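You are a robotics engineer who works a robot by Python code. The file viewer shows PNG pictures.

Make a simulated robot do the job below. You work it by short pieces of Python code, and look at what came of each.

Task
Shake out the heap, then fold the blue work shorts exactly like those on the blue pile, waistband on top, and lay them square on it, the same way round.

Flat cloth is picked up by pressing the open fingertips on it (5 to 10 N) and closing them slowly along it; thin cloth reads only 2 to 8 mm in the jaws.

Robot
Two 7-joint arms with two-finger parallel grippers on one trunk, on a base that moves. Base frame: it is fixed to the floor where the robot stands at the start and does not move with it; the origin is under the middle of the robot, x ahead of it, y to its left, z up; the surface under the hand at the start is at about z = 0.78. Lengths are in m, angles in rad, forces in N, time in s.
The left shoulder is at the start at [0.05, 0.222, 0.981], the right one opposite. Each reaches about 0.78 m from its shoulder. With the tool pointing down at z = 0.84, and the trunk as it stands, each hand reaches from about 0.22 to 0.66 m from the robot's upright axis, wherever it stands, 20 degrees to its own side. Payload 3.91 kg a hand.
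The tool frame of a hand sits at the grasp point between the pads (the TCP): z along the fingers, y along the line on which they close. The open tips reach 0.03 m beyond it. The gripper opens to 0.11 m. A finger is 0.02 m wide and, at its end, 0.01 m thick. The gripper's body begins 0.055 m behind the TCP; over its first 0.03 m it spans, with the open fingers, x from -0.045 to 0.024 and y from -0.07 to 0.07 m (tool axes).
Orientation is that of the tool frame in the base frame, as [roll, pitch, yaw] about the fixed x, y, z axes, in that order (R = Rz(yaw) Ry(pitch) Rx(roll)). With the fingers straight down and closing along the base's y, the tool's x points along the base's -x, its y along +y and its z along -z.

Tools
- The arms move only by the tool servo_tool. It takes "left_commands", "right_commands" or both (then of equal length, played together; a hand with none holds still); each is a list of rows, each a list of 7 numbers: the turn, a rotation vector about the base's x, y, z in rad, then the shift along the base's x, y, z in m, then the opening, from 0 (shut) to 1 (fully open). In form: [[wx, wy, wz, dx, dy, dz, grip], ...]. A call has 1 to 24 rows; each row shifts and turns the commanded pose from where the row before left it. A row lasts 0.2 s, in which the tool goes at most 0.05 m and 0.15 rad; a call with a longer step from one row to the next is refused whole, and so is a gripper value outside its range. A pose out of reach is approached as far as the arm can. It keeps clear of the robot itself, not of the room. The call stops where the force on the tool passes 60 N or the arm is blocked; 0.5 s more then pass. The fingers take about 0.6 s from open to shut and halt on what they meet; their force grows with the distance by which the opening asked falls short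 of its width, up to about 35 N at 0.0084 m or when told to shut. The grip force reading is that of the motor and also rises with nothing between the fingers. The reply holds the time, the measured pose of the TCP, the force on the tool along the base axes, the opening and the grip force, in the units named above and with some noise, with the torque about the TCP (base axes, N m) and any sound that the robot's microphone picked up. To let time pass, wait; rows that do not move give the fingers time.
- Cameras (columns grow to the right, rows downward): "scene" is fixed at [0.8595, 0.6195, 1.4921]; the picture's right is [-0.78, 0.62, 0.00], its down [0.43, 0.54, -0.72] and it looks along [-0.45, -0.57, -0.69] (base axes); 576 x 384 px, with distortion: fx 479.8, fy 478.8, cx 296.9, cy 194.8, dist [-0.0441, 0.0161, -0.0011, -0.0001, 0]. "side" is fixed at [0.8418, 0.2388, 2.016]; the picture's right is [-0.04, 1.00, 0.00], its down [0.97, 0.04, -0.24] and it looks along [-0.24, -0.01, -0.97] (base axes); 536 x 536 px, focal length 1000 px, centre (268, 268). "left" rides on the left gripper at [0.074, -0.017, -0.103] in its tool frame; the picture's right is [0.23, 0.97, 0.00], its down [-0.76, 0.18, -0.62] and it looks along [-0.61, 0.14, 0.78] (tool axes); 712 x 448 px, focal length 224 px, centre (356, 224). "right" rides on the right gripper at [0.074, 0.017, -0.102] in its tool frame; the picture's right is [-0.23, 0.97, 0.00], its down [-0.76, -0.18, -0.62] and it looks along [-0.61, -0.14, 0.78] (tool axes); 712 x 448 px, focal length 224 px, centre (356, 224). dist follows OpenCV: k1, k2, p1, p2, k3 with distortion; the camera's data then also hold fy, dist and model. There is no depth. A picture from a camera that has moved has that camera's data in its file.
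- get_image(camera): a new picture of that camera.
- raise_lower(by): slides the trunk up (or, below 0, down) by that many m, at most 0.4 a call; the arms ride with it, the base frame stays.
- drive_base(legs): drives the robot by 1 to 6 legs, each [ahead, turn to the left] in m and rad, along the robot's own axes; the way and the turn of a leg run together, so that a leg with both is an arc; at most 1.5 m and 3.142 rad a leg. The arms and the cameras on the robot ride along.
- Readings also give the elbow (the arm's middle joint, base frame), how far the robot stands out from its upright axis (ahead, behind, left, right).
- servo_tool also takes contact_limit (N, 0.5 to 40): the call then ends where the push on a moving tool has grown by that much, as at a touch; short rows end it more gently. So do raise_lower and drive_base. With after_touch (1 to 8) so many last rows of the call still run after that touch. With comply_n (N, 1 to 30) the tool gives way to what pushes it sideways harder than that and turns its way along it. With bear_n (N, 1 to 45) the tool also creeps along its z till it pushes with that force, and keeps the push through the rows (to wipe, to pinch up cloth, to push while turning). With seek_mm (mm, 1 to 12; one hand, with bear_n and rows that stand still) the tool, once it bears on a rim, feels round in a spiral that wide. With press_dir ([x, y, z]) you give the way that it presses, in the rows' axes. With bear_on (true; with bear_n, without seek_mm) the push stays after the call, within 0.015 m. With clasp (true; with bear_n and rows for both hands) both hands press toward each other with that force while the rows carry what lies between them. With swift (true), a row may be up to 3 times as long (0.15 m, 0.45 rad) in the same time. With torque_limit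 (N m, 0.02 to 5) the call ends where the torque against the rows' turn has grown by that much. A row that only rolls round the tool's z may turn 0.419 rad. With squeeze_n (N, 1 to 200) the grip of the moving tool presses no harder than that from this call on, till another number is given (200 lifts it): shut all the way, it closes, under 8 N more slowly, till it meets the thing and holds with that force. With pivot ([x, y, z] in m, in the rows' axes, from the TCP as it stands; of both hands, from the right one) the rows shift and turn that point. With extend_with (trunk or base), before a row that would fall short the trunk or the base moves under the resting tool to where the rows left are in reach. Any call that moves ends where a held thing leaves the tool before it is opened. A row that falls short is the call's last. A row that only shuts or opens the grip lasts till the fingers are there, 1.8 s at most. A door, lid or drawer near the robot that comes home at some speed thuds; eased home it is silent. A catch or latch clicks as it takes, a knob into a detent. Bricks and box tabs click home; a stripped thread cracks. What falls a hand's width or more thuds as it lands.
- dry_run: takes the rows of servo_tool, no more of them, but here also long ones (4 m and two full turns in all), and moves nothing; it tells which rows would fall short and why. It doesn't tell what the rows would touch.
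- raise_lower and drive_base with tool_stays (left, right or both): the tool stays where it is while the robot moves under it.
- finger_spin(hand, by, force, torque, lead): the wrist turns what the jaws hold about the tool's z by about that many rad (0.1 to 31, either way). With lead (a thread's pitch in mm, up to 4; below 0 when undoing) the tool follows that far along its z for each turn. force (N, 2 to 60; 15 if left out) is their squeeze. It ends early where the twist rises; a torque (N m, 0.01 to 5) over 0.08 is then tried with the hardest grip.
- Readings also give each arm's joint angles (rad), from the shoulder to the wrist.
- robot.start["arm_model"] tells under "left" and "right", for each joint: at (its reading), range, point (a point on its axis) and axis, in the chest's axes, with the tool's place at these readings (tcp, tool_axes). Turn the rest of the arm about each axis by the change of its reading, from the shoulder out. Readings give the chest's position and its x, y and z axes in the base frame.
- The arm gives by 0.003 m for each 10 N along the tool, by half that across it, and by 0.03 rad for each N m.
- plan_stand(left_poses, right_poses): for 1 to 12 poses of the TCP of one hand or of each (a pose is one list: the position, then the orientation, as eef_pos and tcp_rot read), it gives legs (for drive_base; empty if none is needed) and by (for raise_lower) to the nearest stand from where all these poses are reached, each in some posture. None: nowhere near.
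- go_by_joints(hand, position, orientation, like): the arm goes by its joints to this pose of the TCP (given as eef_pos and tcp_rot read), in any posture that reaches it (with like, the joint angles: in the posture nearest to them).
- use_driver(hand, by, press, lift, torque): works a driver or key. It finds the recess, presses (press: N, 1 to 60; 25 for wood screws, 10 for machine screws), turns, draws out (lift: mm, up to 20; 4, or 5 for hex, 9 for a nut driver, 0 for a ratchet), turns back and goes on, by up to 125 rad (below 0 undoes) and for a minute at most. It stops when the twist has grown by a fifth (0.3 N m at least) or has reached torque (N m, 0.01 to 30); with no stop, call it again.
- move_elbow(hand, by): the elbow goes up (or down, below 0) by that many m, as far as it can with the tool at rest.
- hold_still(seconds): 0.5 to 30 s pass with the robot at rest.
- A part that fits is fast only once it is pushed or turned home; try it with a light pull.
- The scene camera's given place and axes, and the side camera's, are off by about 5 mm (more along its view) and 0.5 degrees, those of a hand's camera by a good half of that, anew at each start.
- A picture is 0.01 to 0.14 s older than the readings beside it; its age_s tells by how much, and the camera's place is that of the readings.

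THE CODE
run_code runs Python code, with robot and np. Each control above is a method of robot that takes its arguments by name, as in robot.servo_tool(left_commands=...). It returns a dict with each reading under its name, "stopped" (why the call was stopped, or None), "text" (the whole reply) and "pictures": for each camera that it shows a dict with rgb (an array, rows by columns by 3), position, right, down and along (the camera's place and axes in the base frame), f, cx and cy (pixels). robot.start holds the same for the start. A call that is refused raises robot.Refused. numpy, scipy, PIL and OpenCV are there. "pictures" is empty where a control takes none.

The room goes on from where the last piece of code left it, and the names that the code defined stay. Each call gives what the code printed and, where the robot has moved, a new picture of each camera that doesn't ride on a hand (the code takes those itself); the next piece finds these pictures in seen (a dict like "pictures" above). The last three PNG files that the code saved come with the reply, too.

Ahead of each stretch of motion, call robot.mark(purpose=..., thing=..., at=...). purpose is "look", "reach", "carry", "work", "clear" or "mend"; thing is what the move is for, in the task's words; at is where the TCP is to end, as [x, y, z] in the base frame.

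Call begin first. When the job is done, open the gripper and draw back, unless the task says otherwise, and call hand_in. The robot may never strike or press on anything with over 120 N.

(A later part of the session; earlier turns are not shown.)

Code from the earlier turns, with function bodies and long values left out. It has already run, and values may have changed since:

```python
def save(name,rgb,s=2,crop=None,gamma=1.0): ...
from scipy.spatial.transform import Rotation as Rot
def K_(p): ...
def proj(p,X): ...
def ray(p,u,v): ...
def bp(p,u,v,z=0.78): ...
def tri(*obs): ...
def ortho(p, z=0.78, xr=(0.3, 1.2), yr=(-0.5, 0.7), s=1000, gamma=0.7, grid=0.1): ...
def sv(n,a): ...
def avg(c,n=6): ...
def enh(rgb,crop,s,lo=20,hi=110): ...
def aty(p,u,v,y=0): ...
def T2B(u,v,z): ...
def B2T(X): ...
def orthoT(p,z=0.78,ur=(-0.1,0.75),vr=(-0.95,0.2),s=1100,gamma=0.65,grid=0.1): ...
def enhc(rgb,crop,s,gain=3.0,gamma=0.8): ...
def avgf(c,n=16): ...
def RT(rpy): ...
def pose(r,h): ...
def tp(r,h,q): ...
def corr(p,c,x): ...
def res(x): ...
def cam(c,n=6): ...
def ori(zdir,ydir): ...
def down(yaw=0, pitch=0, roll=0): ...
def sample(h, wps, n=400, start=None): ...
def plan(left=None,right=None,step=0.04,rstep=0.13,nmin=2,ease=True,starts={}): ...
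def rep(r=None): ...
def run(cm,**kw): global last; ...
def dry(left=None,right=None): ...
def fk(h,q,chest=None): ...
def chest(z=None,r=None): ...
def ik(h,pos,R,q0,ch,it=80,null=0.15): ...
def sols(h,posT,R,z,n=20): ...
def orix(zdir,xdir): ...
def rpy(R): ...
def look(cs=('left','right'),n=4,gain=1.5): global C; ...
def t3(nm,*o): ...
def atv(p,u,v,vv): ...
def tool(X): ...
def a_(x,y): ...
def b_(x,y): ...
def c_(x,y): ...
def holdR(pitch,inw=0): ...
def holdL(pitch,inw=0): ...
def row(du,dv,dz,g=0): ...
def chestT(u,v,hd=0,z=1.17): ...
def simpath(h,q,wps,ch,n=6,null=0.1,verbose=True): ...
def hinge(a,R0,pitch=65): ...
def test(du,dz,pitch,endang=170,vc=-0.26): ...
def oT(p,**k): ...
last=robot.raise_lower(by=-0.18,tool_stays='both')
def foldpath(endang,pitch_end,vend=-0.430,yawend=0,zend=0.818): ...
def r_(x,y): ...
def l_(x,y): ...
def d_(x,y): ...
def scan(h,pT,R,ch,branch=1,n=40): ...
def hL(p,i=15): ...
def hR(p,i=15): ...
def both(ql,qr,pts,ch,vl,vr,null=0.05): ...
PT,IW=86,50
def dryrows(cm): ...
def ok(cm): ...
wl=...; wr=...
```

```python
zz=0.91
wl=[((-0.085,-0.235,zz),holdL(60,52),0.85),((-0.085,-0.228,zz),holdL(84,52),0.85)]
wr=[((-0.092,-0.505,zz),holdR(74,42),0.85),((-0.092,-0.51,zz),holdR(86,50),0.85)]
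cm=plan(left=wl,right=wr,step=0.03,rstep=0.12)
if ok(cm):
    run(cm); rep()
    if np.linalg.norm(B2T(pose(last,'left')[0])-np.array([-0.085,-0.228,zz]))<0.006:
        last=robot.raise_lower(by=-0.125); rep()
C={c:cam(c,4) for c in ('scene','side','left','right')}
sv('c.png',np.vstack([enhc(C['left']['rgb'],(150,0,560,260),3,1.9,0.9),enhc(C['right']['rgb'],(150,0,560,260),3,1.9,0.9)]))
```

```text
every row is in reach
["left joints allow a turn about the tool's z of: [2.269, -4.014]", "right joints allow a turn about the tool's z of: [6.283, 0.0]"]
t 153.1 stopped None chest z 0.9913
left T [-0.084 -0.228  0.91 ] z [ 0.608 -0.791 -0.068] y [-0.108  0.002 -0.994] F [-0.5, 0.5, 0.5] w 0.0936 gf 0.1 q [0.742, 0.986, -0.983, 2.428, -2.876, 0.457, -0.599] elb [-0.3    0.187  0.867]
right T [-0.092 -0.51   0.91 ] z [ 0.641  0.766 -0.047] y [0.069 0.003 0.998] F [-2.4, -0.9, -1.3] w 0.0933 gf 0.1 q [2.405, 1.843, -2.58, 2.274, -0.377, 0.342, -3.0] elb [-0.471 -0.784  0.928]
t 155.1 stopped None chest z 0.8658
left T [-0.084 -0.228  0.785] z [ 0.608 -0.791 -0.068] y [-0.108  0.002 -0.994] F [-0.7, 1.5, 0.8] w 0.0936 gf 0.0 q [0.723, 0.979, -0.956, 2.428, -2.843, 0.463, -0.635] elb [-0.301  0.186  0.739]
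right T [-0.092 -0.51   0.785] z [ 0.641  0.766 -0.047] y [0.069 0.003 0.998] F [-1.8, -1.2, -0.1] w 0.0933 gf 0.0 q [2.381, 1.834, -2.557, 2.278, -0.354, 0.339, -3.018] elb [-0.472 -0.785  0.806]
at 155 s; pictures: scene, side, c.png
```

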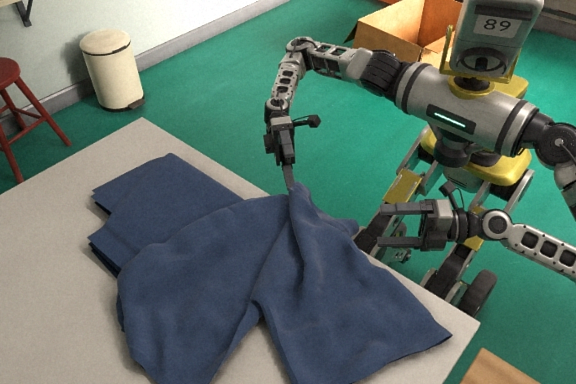

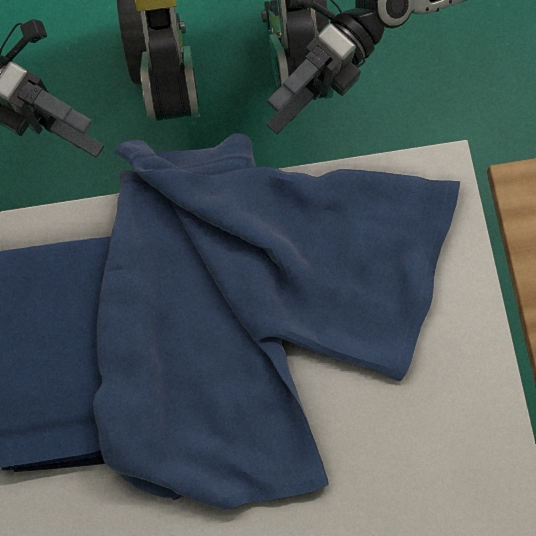

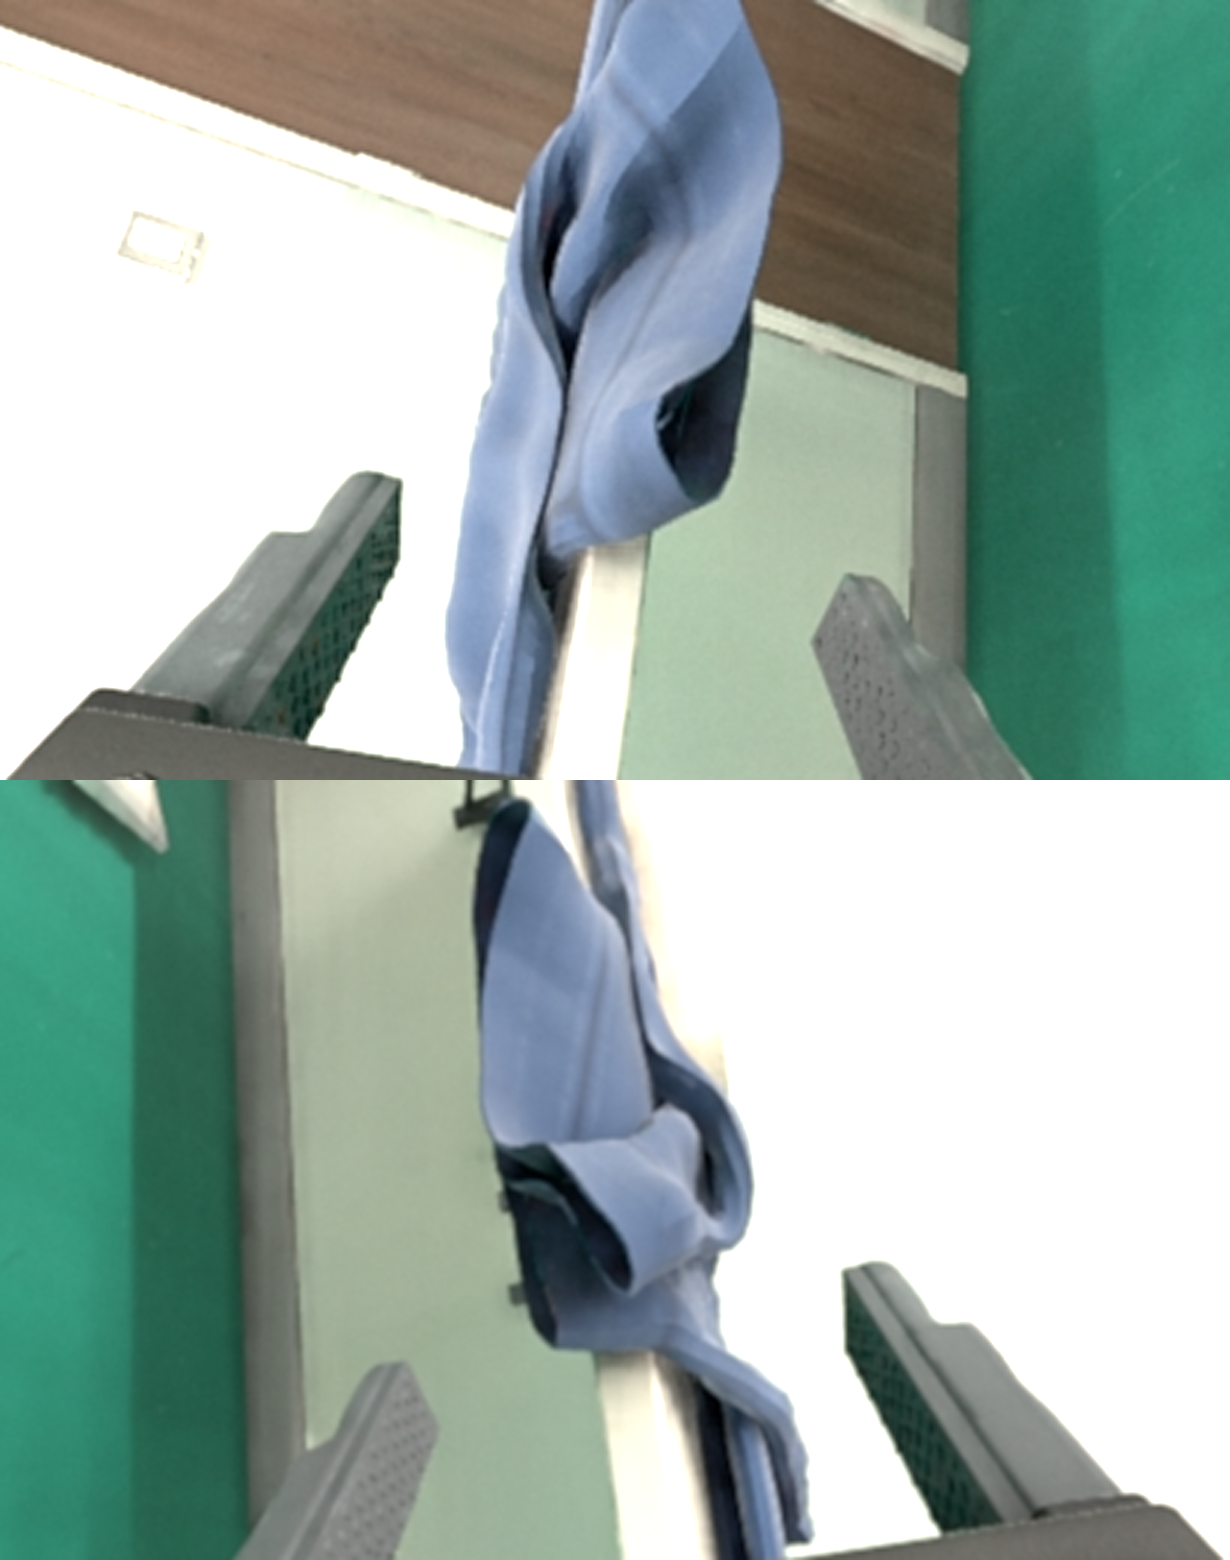

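```python
Rl2,Ll2=C['right'],C['left']
t3('A corner',(Rl2,335.3,188.3),d_(243,428))
t3('B corner',(Rl2,360.7,172),d_(210,315),r_(662,1446))
t3('B kink',(Rl2,150+552/3,(1145-780)/3),d_(375,243))
t3('loop',(Ll2,150+700/3,503/3),d_(1020,235))
print('low edge',atv(Ll2,150+733/3,450/3,-0.31),atv(Rl2,150+515/3,(1220-780)/3,-0.42))
print('table top edge',atv(Ll2,150+590/3,550/3,-0.28),atv(Rl2,150+655/3,(1360-780)/3,-0.465))
wl=[((-0.041,-0.289,0.786),holdL(84,52),0.85)]; wr=[((-0.041,-0.446,0.786),holdR(86,50),0.85)]
cm=plan(left=wl,right=wr,step=0.025); ok(cm)
wl2=wl+[((-0.03,-0.289,0.86),holdL(65,52),0),((0.06,-0.289,1.0),holdL(45,52),0)]
wr2=wr+[((-0.03,-0.446,0.86),holdR(67,50),0),((0.06,-0.446,1.0),holdR(47,50),0)]
ok(plan(left=wl2,right=wr2,step=0.03))
```

```text
A corner [-0.034 -0.463  0.757] [0.0008, 0.0008]
B corner [-0.051 -0.462  0.784] [0.0005, 0.0014, 0.0015]
B kink [-0.068 -0.426  0.772] [0.0008, 0.0008]
loop [-0.049 -0.284  0.763] [0.0024, 0.0024]
low edge [-0.034 -0.31   0.749] [-0.033 -0.42   0.749]
table top edge [-0.007 -0.28   0.781] [-0.007 -0.465  0.781]
right hand would fall short: row 1, 2, 3, 4, 5 (row 1: joint 3, 7 at its end (1 is at the shoulder); short by 0.008 m and 0.0 rad; another posture of the arm reaches the last pose; with extend_with the robot looks for a place from which the rows are in reach)
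right hand would fall short: row 1, 2, 3 (row 1: joint 3, 7 at its end (1 is at the shoulder); short by 0.019 m and 0.0 rad; another posture of the arm reaches the last pose; with extend_with the robot looks for a place from which the rows are in reach)
at 155 s; pictures: scene, side
```

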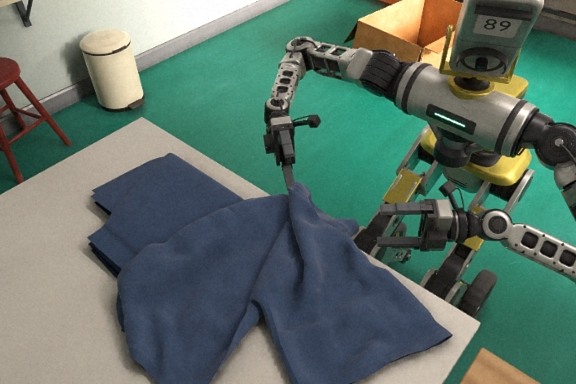

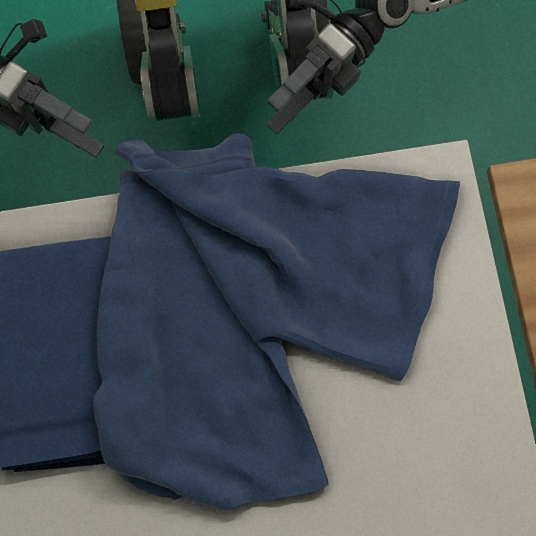

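```python
def swivel(h,q,pos,R,ch,dzs):
    q=np.array(q,float); z0=fk(h,q,ch)[2][3][2]
    for dz in dzs:
        for k in range(60):
            p,Rt,pts,axs=fk(h,q,ch)
            e=np.r_[pos-p,0.3*Rot.from_matrix(R@Rt.T).as_rotvec(),(z0+dz-pts[3][2])*0.3]
            Je=np.zeros(7); Je[:3]=np.cross(axs[:3],pts[3]-pts[:3])[:,2]*0.3
            J=np.r_[np.cross(axs,p-pts).T,0.3*axs.T,Je[None]]
            dq=J.T@np.linalg.solve(J@J.T+1e-5*np.eye(7),e); q=q+dq*min(1,0.1/(np.abs(dq).max()+1e-9))
        print(h,dz,q.round(2),B2T(fk(h,q,ch)[2][3]))
p,R=pose(last,'right'); swivel('right',last['right_joint angles'],p,R,chest(),[-0.03,-0.06,-0.09,-0.12,-0.16])
p,R=pose(last,'left'); swivel('left',last['left_joint angles'],p,R,chest(),[-0.03,-0.06,-0.09,-0.12])
swivel('left',last['left_joint angles'],p,R,chest(),[0.03,0.06,0.1,0.15])
```

```text
right -0.03 [ 2.56  1.93 -2.67  2.28 -0.65  0.39 -2.75] [-0.475 -0.777  0.776]
right -0.06 [ 2.68  2.03 -2.73  2.28 -0.88  0.47 -2.55] [-0.476 -0.765  0.746]
right -0.09 [ 2.77  2.14 -2.75  2.28 -1.05  0.57 -2.41] [-0.475 -0.75   0.716]
right -0.12 [ 2.85  2.25 -2.75  2.28 -1.18  0.69 -2.32] [-0.471 -0.73   0.686]
right -0.16 [ 2.96  2.43 -2.73  2.28 -1.33  0.88 -2.23] [-0.458 -0.695  0.646]
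left -0.03 [ 0.57  0.9  -0.78  2.43 -2.67  0.51 -0.87] [-0.312  0.173  0.709]
left -0.06 [ 0.44  0.81 -0.63  2.43 -2.53  0.58 -1.09] [-0.323  0.155  0.679]
left -0.09 [ 0.34  0.69 -0.51  2.43 -2.42  0.67 -1.29] [-0.334  0.129  0.649]
left -0.12 [ 0.25  0.54 -0.38  2.43 -2.33  0.79 -1.47] [-0.347  0.094  0.619]
left 0.03 [ 0.91  1.04 -1.16  2.43 -3.04  0.44 -0.37] [-0.292  0.194  0.769]
left 0.06 [ 1.12  1.07 -1.39  2.43 -3.25  0.44 -0.11] [-0.282  0.199  0.799]
left 0.1 [ 1.42  1.07 -1.71  2.43 -3.49  0.47  0.22] [-0.27   0.199  0.839]
left 0.15 [ 1.76  1.01 -2.09  2.43 -3.73  0.56  0.56] [-0.257  0.19   0.889]
at 155 s; pictures: none, as the robot has not moved
```

```python
pT=(-0.085,-0.502,0.787); Rw=holdR(86,50)
for like in ([0.1,1.1,-0.2,2.3,-1.2,0.5,-2.1],[0.2,0.9,-0.2,2.3,-1.5,0.7,-2.0]):
    Q=ik('right',T2B(*pT),Rw,like,chest(),null=0.0); print(Q[0].round(2),Q[1],B2T(Q[3]))
    q0=np.array(last['right_joint angles'])
    for s in np.linspace(0,1,9):
        p,R,pts,_=fk('right',q0+(Q[0]-q0)*s,chest()); print('   tip',B2T(p+0.03*R[:,2]),'elb',B2T(pts[3]))
```

```text
[-0.34  1.07  0.33  2.27 -1.02  0.5  -2.43] 1.4752290795525882e-16 [-0.465 -0.759  0.73 ]
   tip [-0.073 -0.486  0.784] elb [-0.471 -0.785  0.806]
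   tip [-0.075 -0.484  0.78 ] elb [-0.462 -0.791  0.84 ]
   tip [-0.078 -0.463  0.777] elb [-0.439 -0.793  0.86 ]
   tip [-0.082 -0.431  0.776] elb [-0.41  -0.793  0.862]
   tip [-0.088 -0.401  0.78 ] elb [-0.387 -0.789  0.845]
   tip [-0.09  -0.383  0.788] elb [-0.377 -0.784  0.815]
   tip [-0.085 -0.388  0.797] elb [-0.387 -0.777  0.779]
   tip [-0.074 -0.42   0.798] elb [-0.417 -0.769  0.748]
   tip [-0.066 -0.479  0.786] elb [-0.465 -0.759  0.73 ]
[-0.26  0.94  0.33  2.27 -1.18  0.62 -2.31] 4.728641100182568e-16 [-0.462 -0.739  0.696]
   tip [-0.073 -0.486  0.784] elb [-0.471 -0.785  0.806]
   tip [-0.077 -0.478  0.781] elb [-0.458 -0.792  0.842]
   tip [-0.082 -0.45   0.779] elb [-0.429 -0.793  0.862]
   tip [-0.09  -0.413  0.778] elb [-0.396 -0.791  0.86 ]
   tip [-0.098 -0.38   0.784] elb [-0.37  -0.785  0.838]
   tip [-0.101 -0.362  0.795] elb [-0.36  -0.777  0.801]
   tip [-0.093 -0.369  0.806] elb [-0.371 -0.766  0.758]
   tip [-0.077 -0.408  0.805] elb [-0.406 -0.754  0.719]
   tip [-0.066 -0.479  0.786] elb [-0.462 -0.739  0.696]
at 155 s; pictures: none, as the robot has not moved
```

```python
for pt,iw in [(80,50),(76,50),(80,42),(76,42),(72,45),(80,58),(86,60),(76,58)]:
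    wr=[((-0.08,-0.495,0.787),holdR(pt,iw),0.85),((-0.041,-0.446,0.787),holdR(pt,iw),0.85)]
    wr2=wr+[((-0.03,-0.446,0.86),holdR(pt-19,iw),0),((0.06,-0.446,1.0),holdR(pt-39,iw),0)]
    print(pt,iw,end=' '); ok(plan(right=wr2,step=0.03))
```

```text
80 50 right hand would fall short: row 2, 3 (row 2: joint 3, 7 at its end (1 is at the shoulder); short by 0.02 m and 0.017 rad; another posture of the arm reaches the last pose; with extend_with the robot looks for a place from which the rows are in reach)
76 50 every row is in reach
80 42 right hand would fall short: row 6, 7, 8, 9, 10, 11, 12, 13 (row 6: joint 3, 7 at its end (1 is at the shoulder); short by 0.018 m and 0.07 rad; another posture of the arm reaches the last pose; with extend_with the robot looks for a place from which the rows 
76 42 right hand would fall short: row 3, 4 (row 3: the arm can't take that pose from this posture; short by 0.013 m and 0.017 rad; another posture of the arm reaches the last pose; with extend_with the robot looks for a place from which the rows are in reach)
72 45 every row is in reach
80 58 right hand would fall short: row 2, 3, 4 (row 2: joint 3, 7 at its end (1 is at the shoulder); short by 0.015 m and 0.105 rad; another posture of the arm reaches the last pose; with extend_with the robot looks for a place from which the rows are in reach)
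86 60 right hand would fall short: row 1, 2, 3, 4 (row 1: joint 3, 7 at its end (1 is at the shoulder); short by 0.005 m and 0.052 rad; another posture of the arm reaches the last pose; with extend_with the robot looks for a place from which the rows are in reach)
76 58 right hand would fall short: row 3, 4 (row 3: joint 3, 7 at its end (1 is at the shoulder); short by 0.017 m and 0.017 rad; another posture of the arm reaches the last pose; with extend_with the robot looks for a place from which the rows are in reach)
at 155 s; pictures: scene, side
```

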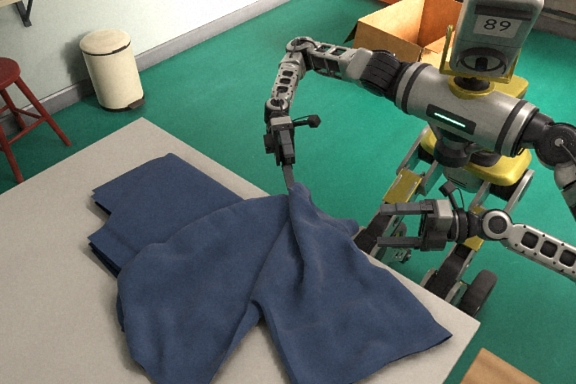

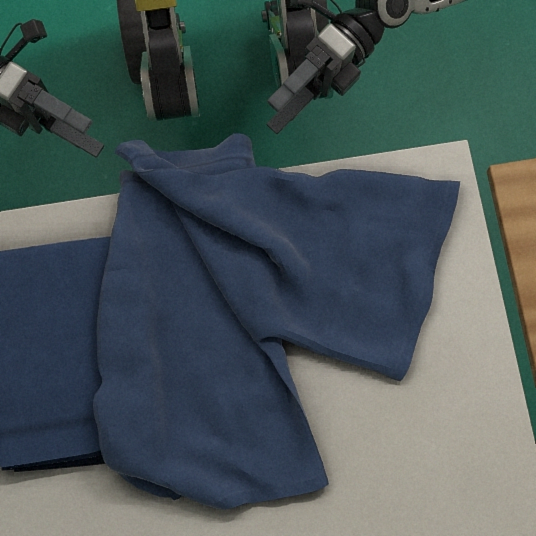

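```python
pT=(-0.105,-0.515,0.787)
Q=ik('right',T2B(*pT),Rw,[0.1,1.2,-0.2,2.3,-1.0,0.45,-2.3],chest(),null=0.0); print(Q[0].round(2),Q[1],B2T(Q[3]))
q0=np.array(last['right_joint angles'])
for s in np.linspace(0,1,7):
    p,R,pts,_=fk('right',q0+(Q[0]-q0)*s,chest()); print('   tips',B2T(p+R@[-0.01,0.047,0.03]),B2T(p+R@[-0.01,-0.047,0.03]))
last=robot.go_by_joints(hand='right',position=T2B(*pT).tolist(),orientation=rpy(Rw),like=Q[0].tolist()); rep()
wl=[((-0.041,-0.289,0.785),holdL(84,52),0.85)]; wr=[((-0.041,-0.446,0.785),holdR(86,50),0.85)]
cm=plan(left=wl,right=wr,step=0.025); ok(cm)
wl2=wl+[((-0.03,-0.289,0.86),holdL(65,52),0),((0.06,-0.289,1.0),holdL(45,52),0)]
wr2=wr+[((-0.03,-0.446,0.86),holdR(67,50),0),((0.06,-0.446,1.0),holdR(47,50),0)]
ok(plan(left=wl2,right=wr2,step=0.03))
```

```text
[-0.57  1.09  0.52  2.31 -0.84  0.5  -2.58] 2.3263411494723067e-16 [-0.493 -0.763  0.747]
   tips [-0.062 -0.493  0.83 ] [-0.068 -0.493  0.736]
   tips [-0.067 -0.475  0.826] [-0.073 -0.492  0.734]
   tips [-0.076 -0.43   0.824] [-0.079 -0.455  0.733]
   tips [-0.088 -0.39   0.829] [-0.088 -0.412  0.738]
   tips [-0.091 -0.381  0.842] [-0.091 -0.393  0.749]
   tips [-0.082 -0.419  0.847] [-0.084 -0.421  0.753]
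   tips [-0.075 -0.498  0.832] [-0.081 -0.498  0.738]
t 161.1 stopped None chest z 0.8658
left T [-0.084 -0.228  0.785] z [ 0.608 -0.791 -0.068] y [-0.108  0.002 -0.994] F [-1.0, 0.9, -0.3] w 0.0936 gf 0.0 q [0.716, 0.977, -0.951, 2.428, -2.84, 0.463, -0.641] elb [-0.301  0.185  0.738]
right T [-0.105 -0.515  0.787] z [ 0.639  0.768 -0.042] y [ 0.066 -0.     0.998] F [-2.5, 0.0, -1.9] w 0.0933 gf 0.0 q [-0.592, 1.105, 0.531, 2.302, -0.792, 0.483, -2.63] elb [-0.492 -0.765  0.753]
every row is in reach
every row is in reach
at 161 s; pictures: scene, side
```

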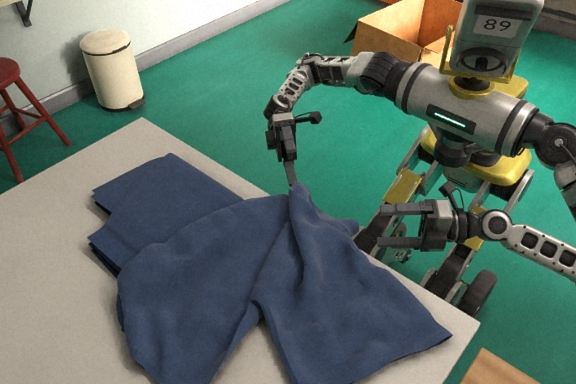

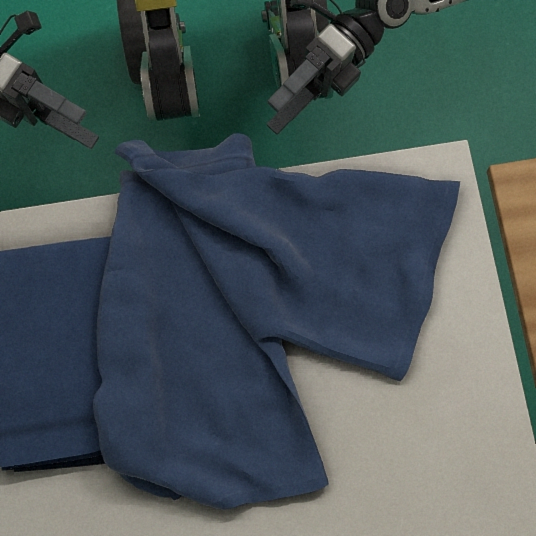

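```python
run(cm); rep()
Ca={c:cam(c,3) for c in ('left','right')}
good=all(np.linalg.norm(B2T(pose(last,h)[0])-np.array(t))<0.004 for h,t in(('left',(-0.041,-0.289,0.785)),('right',(-0.041,-0.446,0.785))))
if good:
    rows=[[0,0,0,0,0,0,g] for g in (0.7,0.55,0.42,0.3,0.2,0.1,0,0,0)]
    run({'left_commands':rows,'right_commands':rows}); rep()
C={c:cam(c,4) for c in ('scene','side','left','right')}
sv('c.png',np.vstack([np.hstack([enhc(q[c]['rgb'],(240,20,480,260),3,1.9,0.9) for c in('left','right')]) for q in (Ca,C)]))
sv('a.png',enhc(C['side']['rgb'],(80,100,300,260),6,2.6,0.8))
```

```text
["left joints allow a turn about the tool's z of: [2.269, -1.92]", "right joints allow a turn about the tool's z of: [6.283, -0.873]"]
t 162.6 stopped None chest z 0.8659
left T [-0.041 -0.29   0.785] z [ 0.613 -0.788 -0.063] y [-0.103 -0.001 -0.995] F [-1.1, 1.3, 0.5] w 0.0936 gf 0.0 q [0.695, 0.606, -0.878, 2.225, -2.719, 0.614, -0.944] elb [-0.258  0.104  0.679]
right T [-0.041 -0.446  0.785] z [ 0.646  0.762 -0.049] y [0.071 0.004 0.997] F [-2.7, -2.0, -1.2] w 0.0933 gf 0.1 q [0.405, 1.274, -0.557, 2.222, -1.131, 0.145, -2.255] elb [-0.383 -0.778  0.783]
["left joints allow a turn about the tool's z of: [2.269, -1.92]", "right joints allow a turn about the tool's z of: [6.283, -0.873]"]
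t 166.2 stopped None chest z 0.8658
left T [-0.041 -0.29   0.786] z [ 0.611 -0.789 -0.063] y [-0.103 -0.001 -0.995] F [-1.0, 0.9, 0.9] w 0.0051 gf 35.2 q [0.696, 0.606, -0.88, 2.225, -2.717, 0.614, -0.944] elb [-0.257  0.104  0.679]
right T [-0.041 -0.445  0.786] z [ 0.643  0.765 -0.049] y [0.074 0.001 0.997] F [-2.5, -2.2, -1.1] w 0.0039 gf 35.0 q [0.408, 1.274, -0.559, 2.222, -1.129, 0.147, -2.251] elb [-0.383 -0.778  0.784]
at 166 s; pictures: scene, side, c.png, a.png
```

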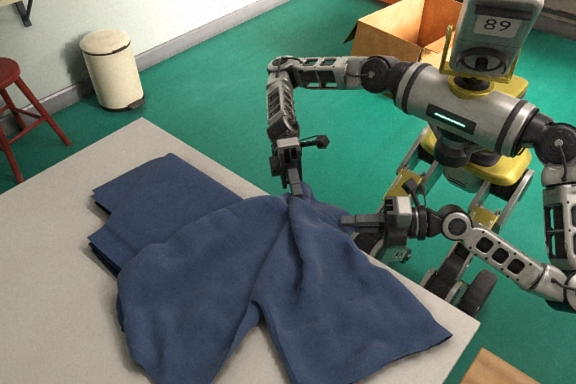

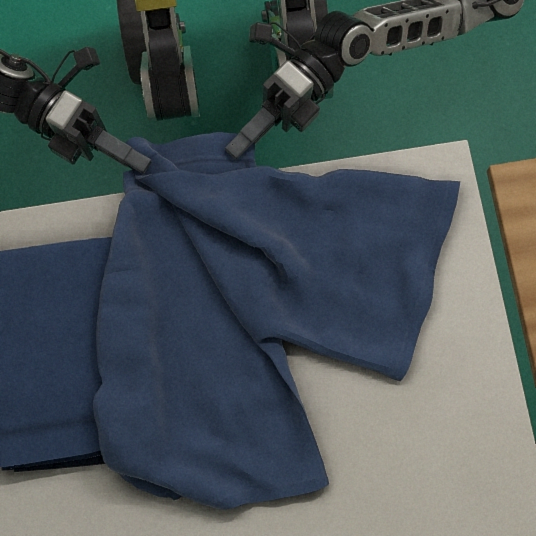

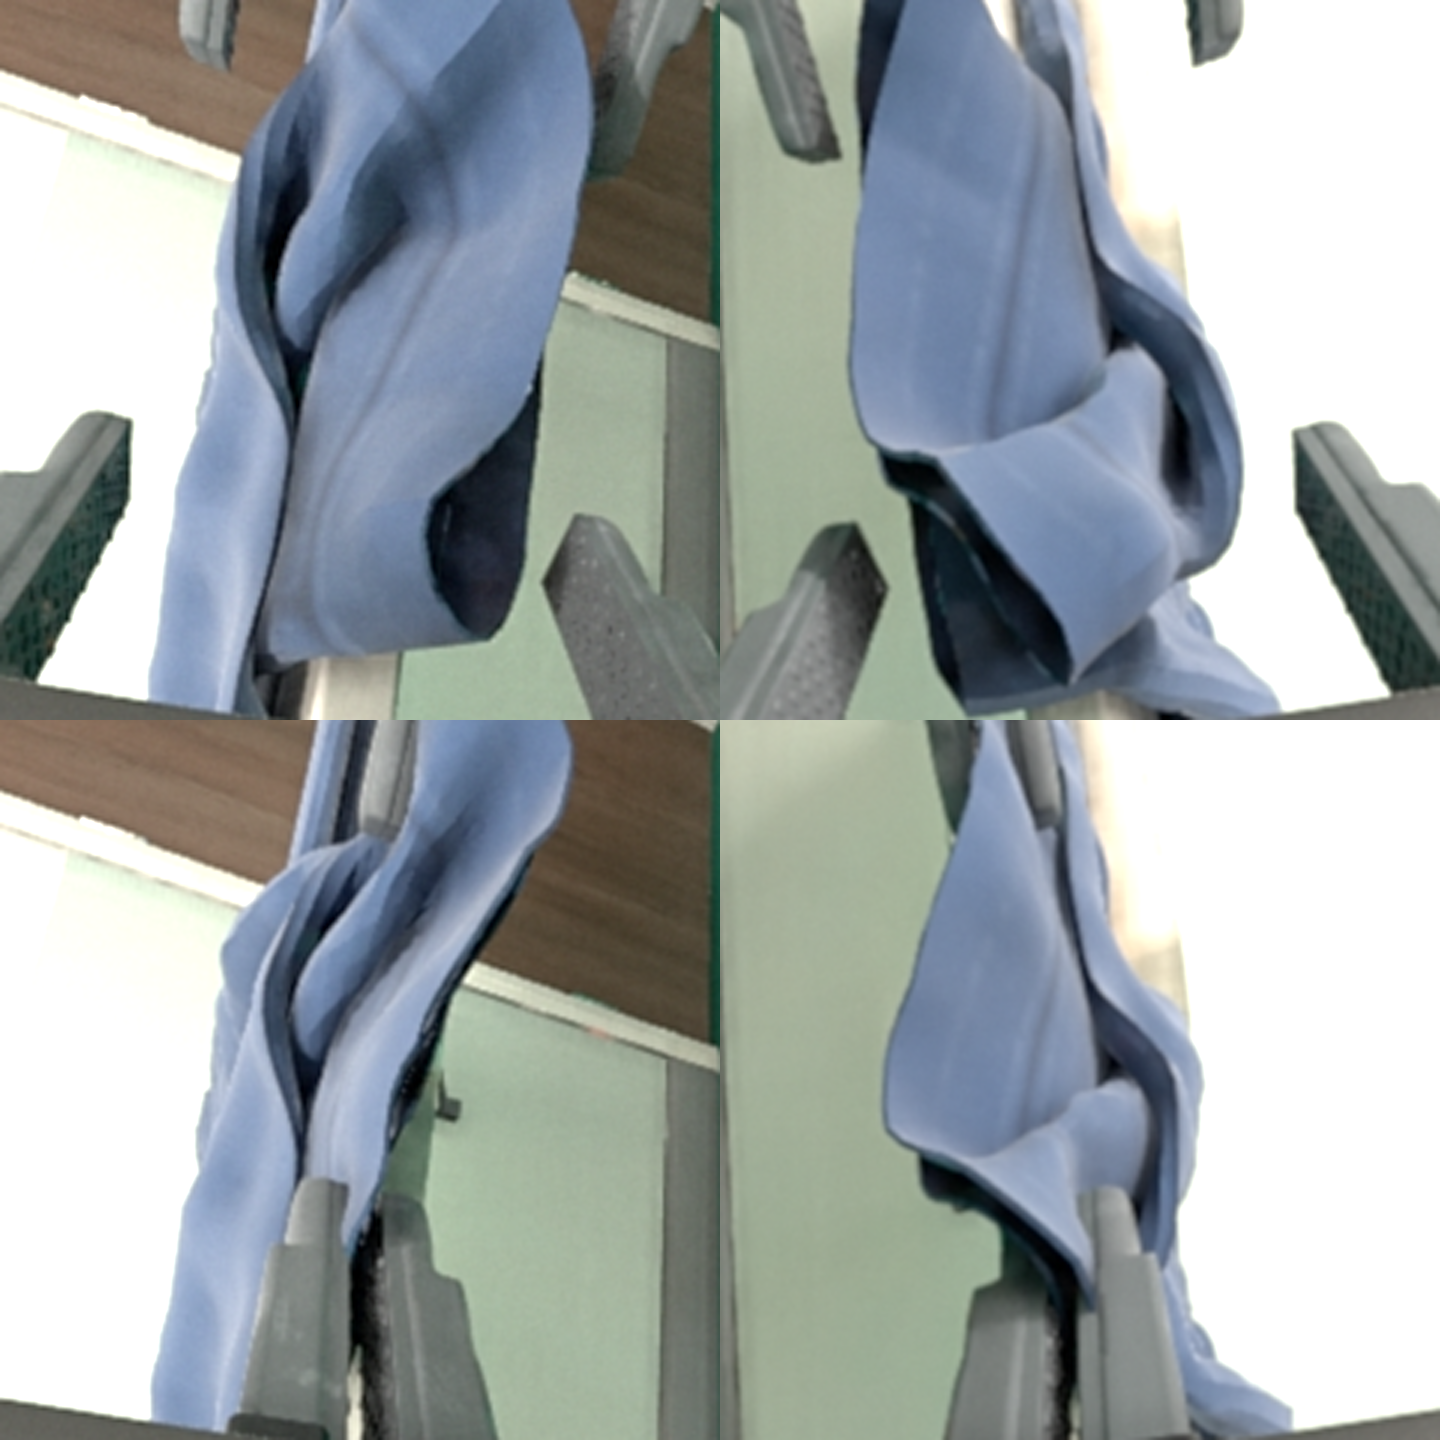

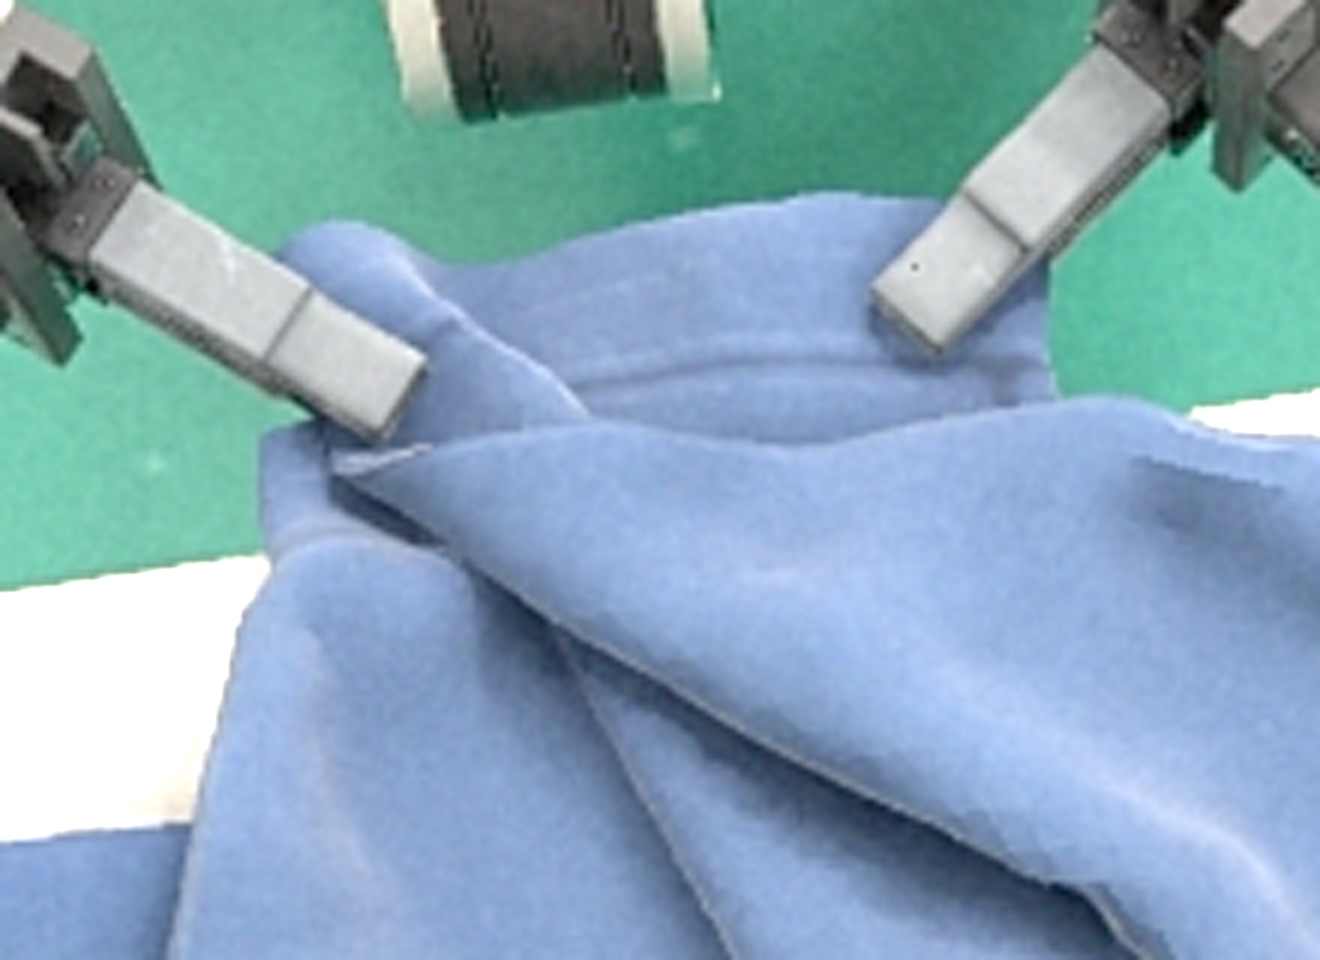

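```python
C={c:cam(c,16) for c in ('scene','side','left','right')}
sv('a.png',oT(C['side'],z=0.788,ur=(-0.09,0.06),vr=(-0.52,-0.25),s=5000,gamma=0.8,gain=2.8,grid=0.02))
sv('b.png',enhc(C['right']['rgb'],(280,90,420,230),8,2.6,0.8))
sv('c.png',enhc(C['left']['rgb'],(300,0,450,110),8,2.2,0.8))
```

```text
at 166 s; pictures: a.png, b.png, c.png
```

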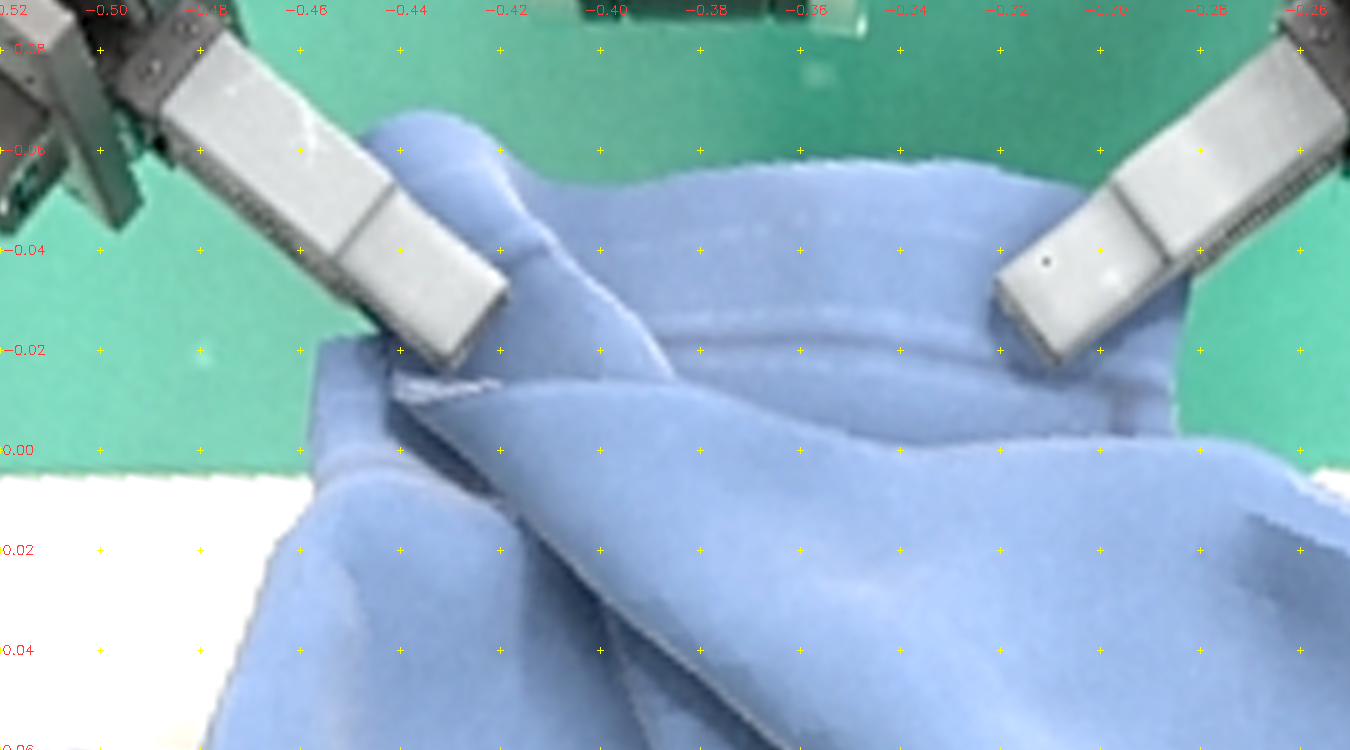

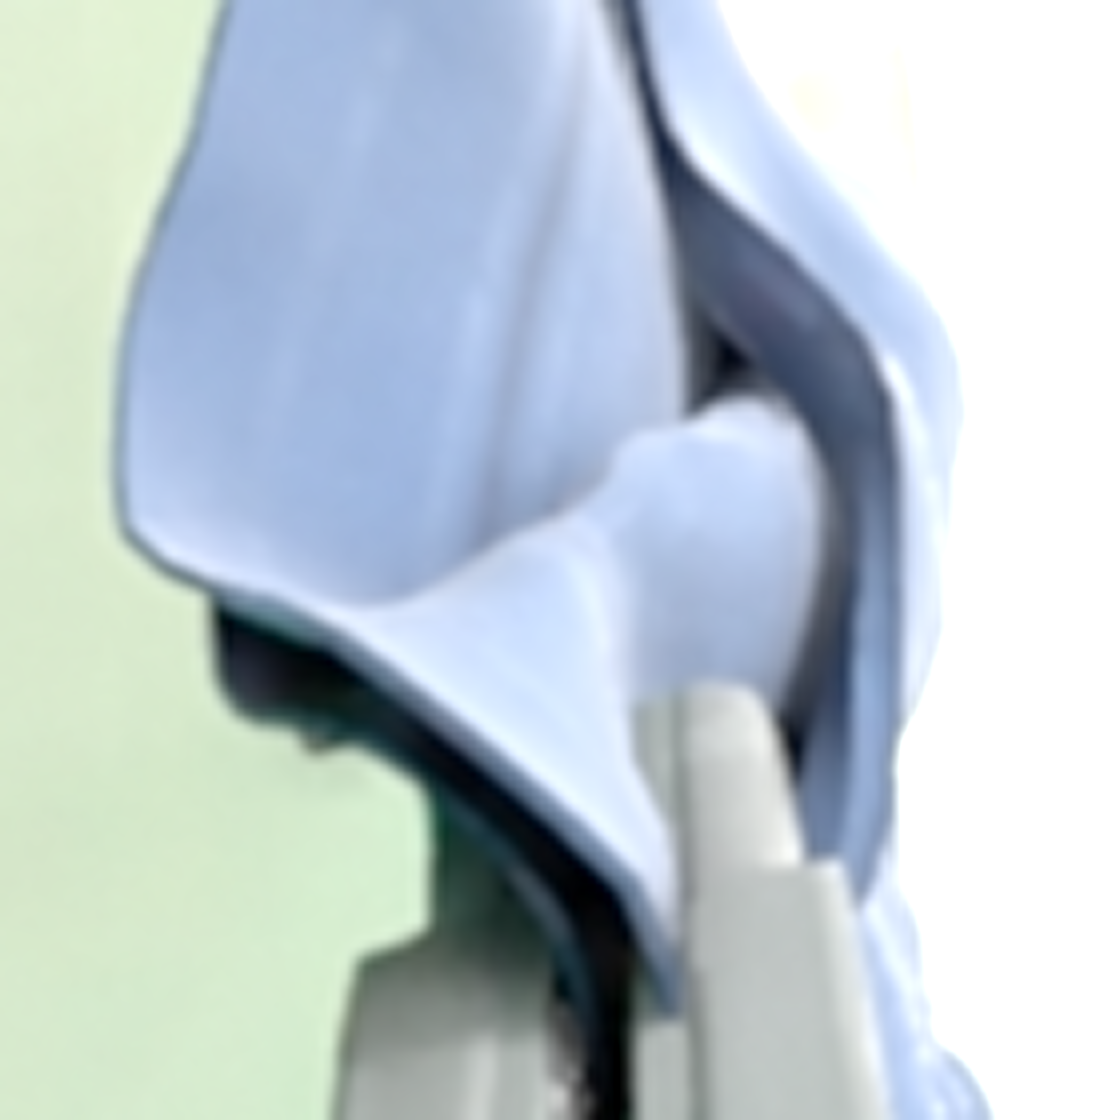

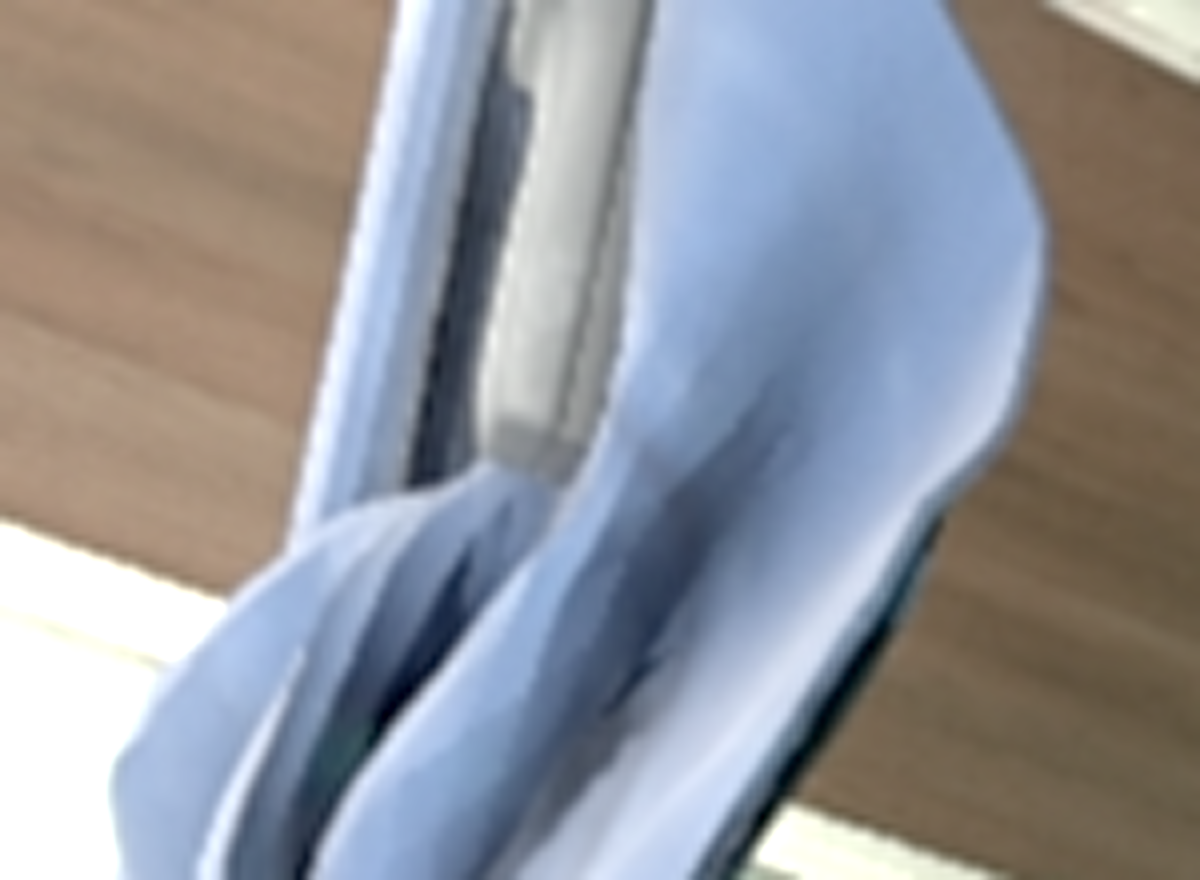

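```python
LH=holdL(30,0)
wl=[((-0.041,-0.29,0.786),None,0),((-0.025,-0.285,0.87),holdL(62,46),0),((0.02,-0.27,0.96),holdL(42,25),0),((0.04,-0.26,1.0),LH,0)]
RW2=orix((0.25,0.95,-0.05),(0,0,1))
wr=[((-0.085,-0.505,0.79),None,0.7),((-0.075,-0.56,0.86),holdR(60,55),0.8),((-0.02,-0.58,0.91),holdR(35,70),0.9),((0.01,-0.57,0.93),RW2,0.9)]
cm=plan(left=wl,right=wr,step=0.033,rstep=0.13); ok(cm); print(len(cm['left_commands']))
```

```text
every row is in reach
16
at 166 s; pictures: scene, side
```

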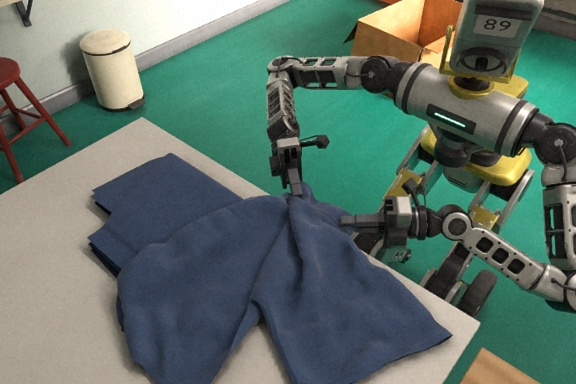

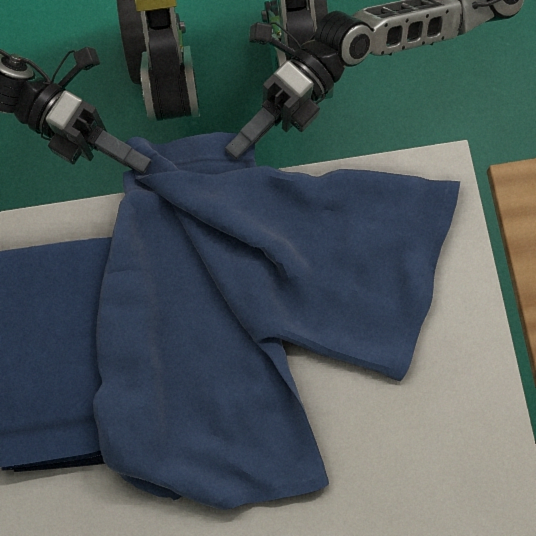

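```python
robot.mark(purpose='mend',thing='blue work shorts: hang them by the centre fold so the waistband ends line up',at=T2B(0.25,-0.26,1.35).tolist())
run({'right_commands':[[0,0,0,0,0,0,g] for g in (0.3,0.6,0.7)]})
cm=plan(left=wl,right=wr,step=0.033,rstep=0.13)
if ok(cm):
    run(cm); rep()
    last=robot.raise_lower(by=0.35); rep()
    last=robot.drive_base(legs=[[0.21,0]]); rep()
C={c:cam(c,1) for c in ('scene','side','left','right')}
C={c:cam(c,3) for c in ('scene','side','left','right')}
sv('a.png',enhc(C['right']['rgb'],(150,0,560,280),3.4,2.0,0.9))
sv('b.png',enhc(C['scene']['rgb'],(100,0,460,384),3,2.6,0.8))
```

```text
["right joints allow a turn about the tool's z of: [6.283, -0.873]"]
every row is in reach
["left joints allow a turn about the tool's z of: [2.269, -3.665]", "right joints allow a turn about the tool's z of: [5.061, -1.571]"]
t 171.7 stopped None chest z 0.8654
left T [ 0.04  -0.259  1.   ] z [ 0.498  0.001 -0.867] y [-0.867  0.006 -0.498] F [1.4, 1.1, -2.9] w 0.0051 gf 35.3 q [2.026, 0.082, -1.171, 1.075, -1.831, 1.887, -0.63] elb [-0.167 -0.047  1.003]
right T [ 0.01  -0.57   0.929] z [ 0.257  0.965 -0.051] y [ 0.966 -0.257 -0.002] F [-3.0, -1.4, -0.4] w 0.0981 gf 0.1 q [-0.75, 2.035, 0.634, 1.375, 0.342, 1.229, -1.653] elb [-0.327 -0.757  0.96 ]
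t 176.7 stopped None chest z 1.2162
left T [ 0.04  -0.259  1.349] z [ 0.498  0.002 -0.867] y [-0.867  0.005 -0.498] F [0.4, 1.4, -3.0] w 0.0051 gf 35.4 q [2.03, 0.087, -1.187, 1.082, -1.817, 1.876, -0.623] elb [-0.166 -0.046  1.355]
right T [ 0.01  -0.57   1.278] z [ 0.255  0.966 -0.053] y [ 0.967 -0.255 -0.   ] F [-3.1, -1.2, -2.1] w 0.0981 gf 0.0 q [-0.771, 2.028, 0.661, 1.372, 0.326, 1.229, -1.648] elb [-0.326 -0.757  1.307]
t 179.2 stopped None chest z 1.2162
left T [ 0.248 -0.262  1.35 ] z [ 0.498  0.001 -0.867] y [-0.867  0.006 -0.498] F [0.6, 0.5, -4.3] w 0.0051 gf 35.2 q [2.032, 0.087, -1.185, 1.08, -1.815, 1.876, -0.625] elb [ 0.041 -0.048  1.355]
right T [ 0.217 -0.573  1.279] z [ 0.258  0.965 -0.053] y [ 0.966 -0.258  0.   ] F [-2.7, -1.5, -0.4] w 0.0981 gf 0.0 q [-0.77, 2.03, 0.661, 1.37, 0.326, 1.23, -1.646] elb [-0.12  -0.76   1.308]
at 187 s; pictures: scene, side, a.png, b.png
```

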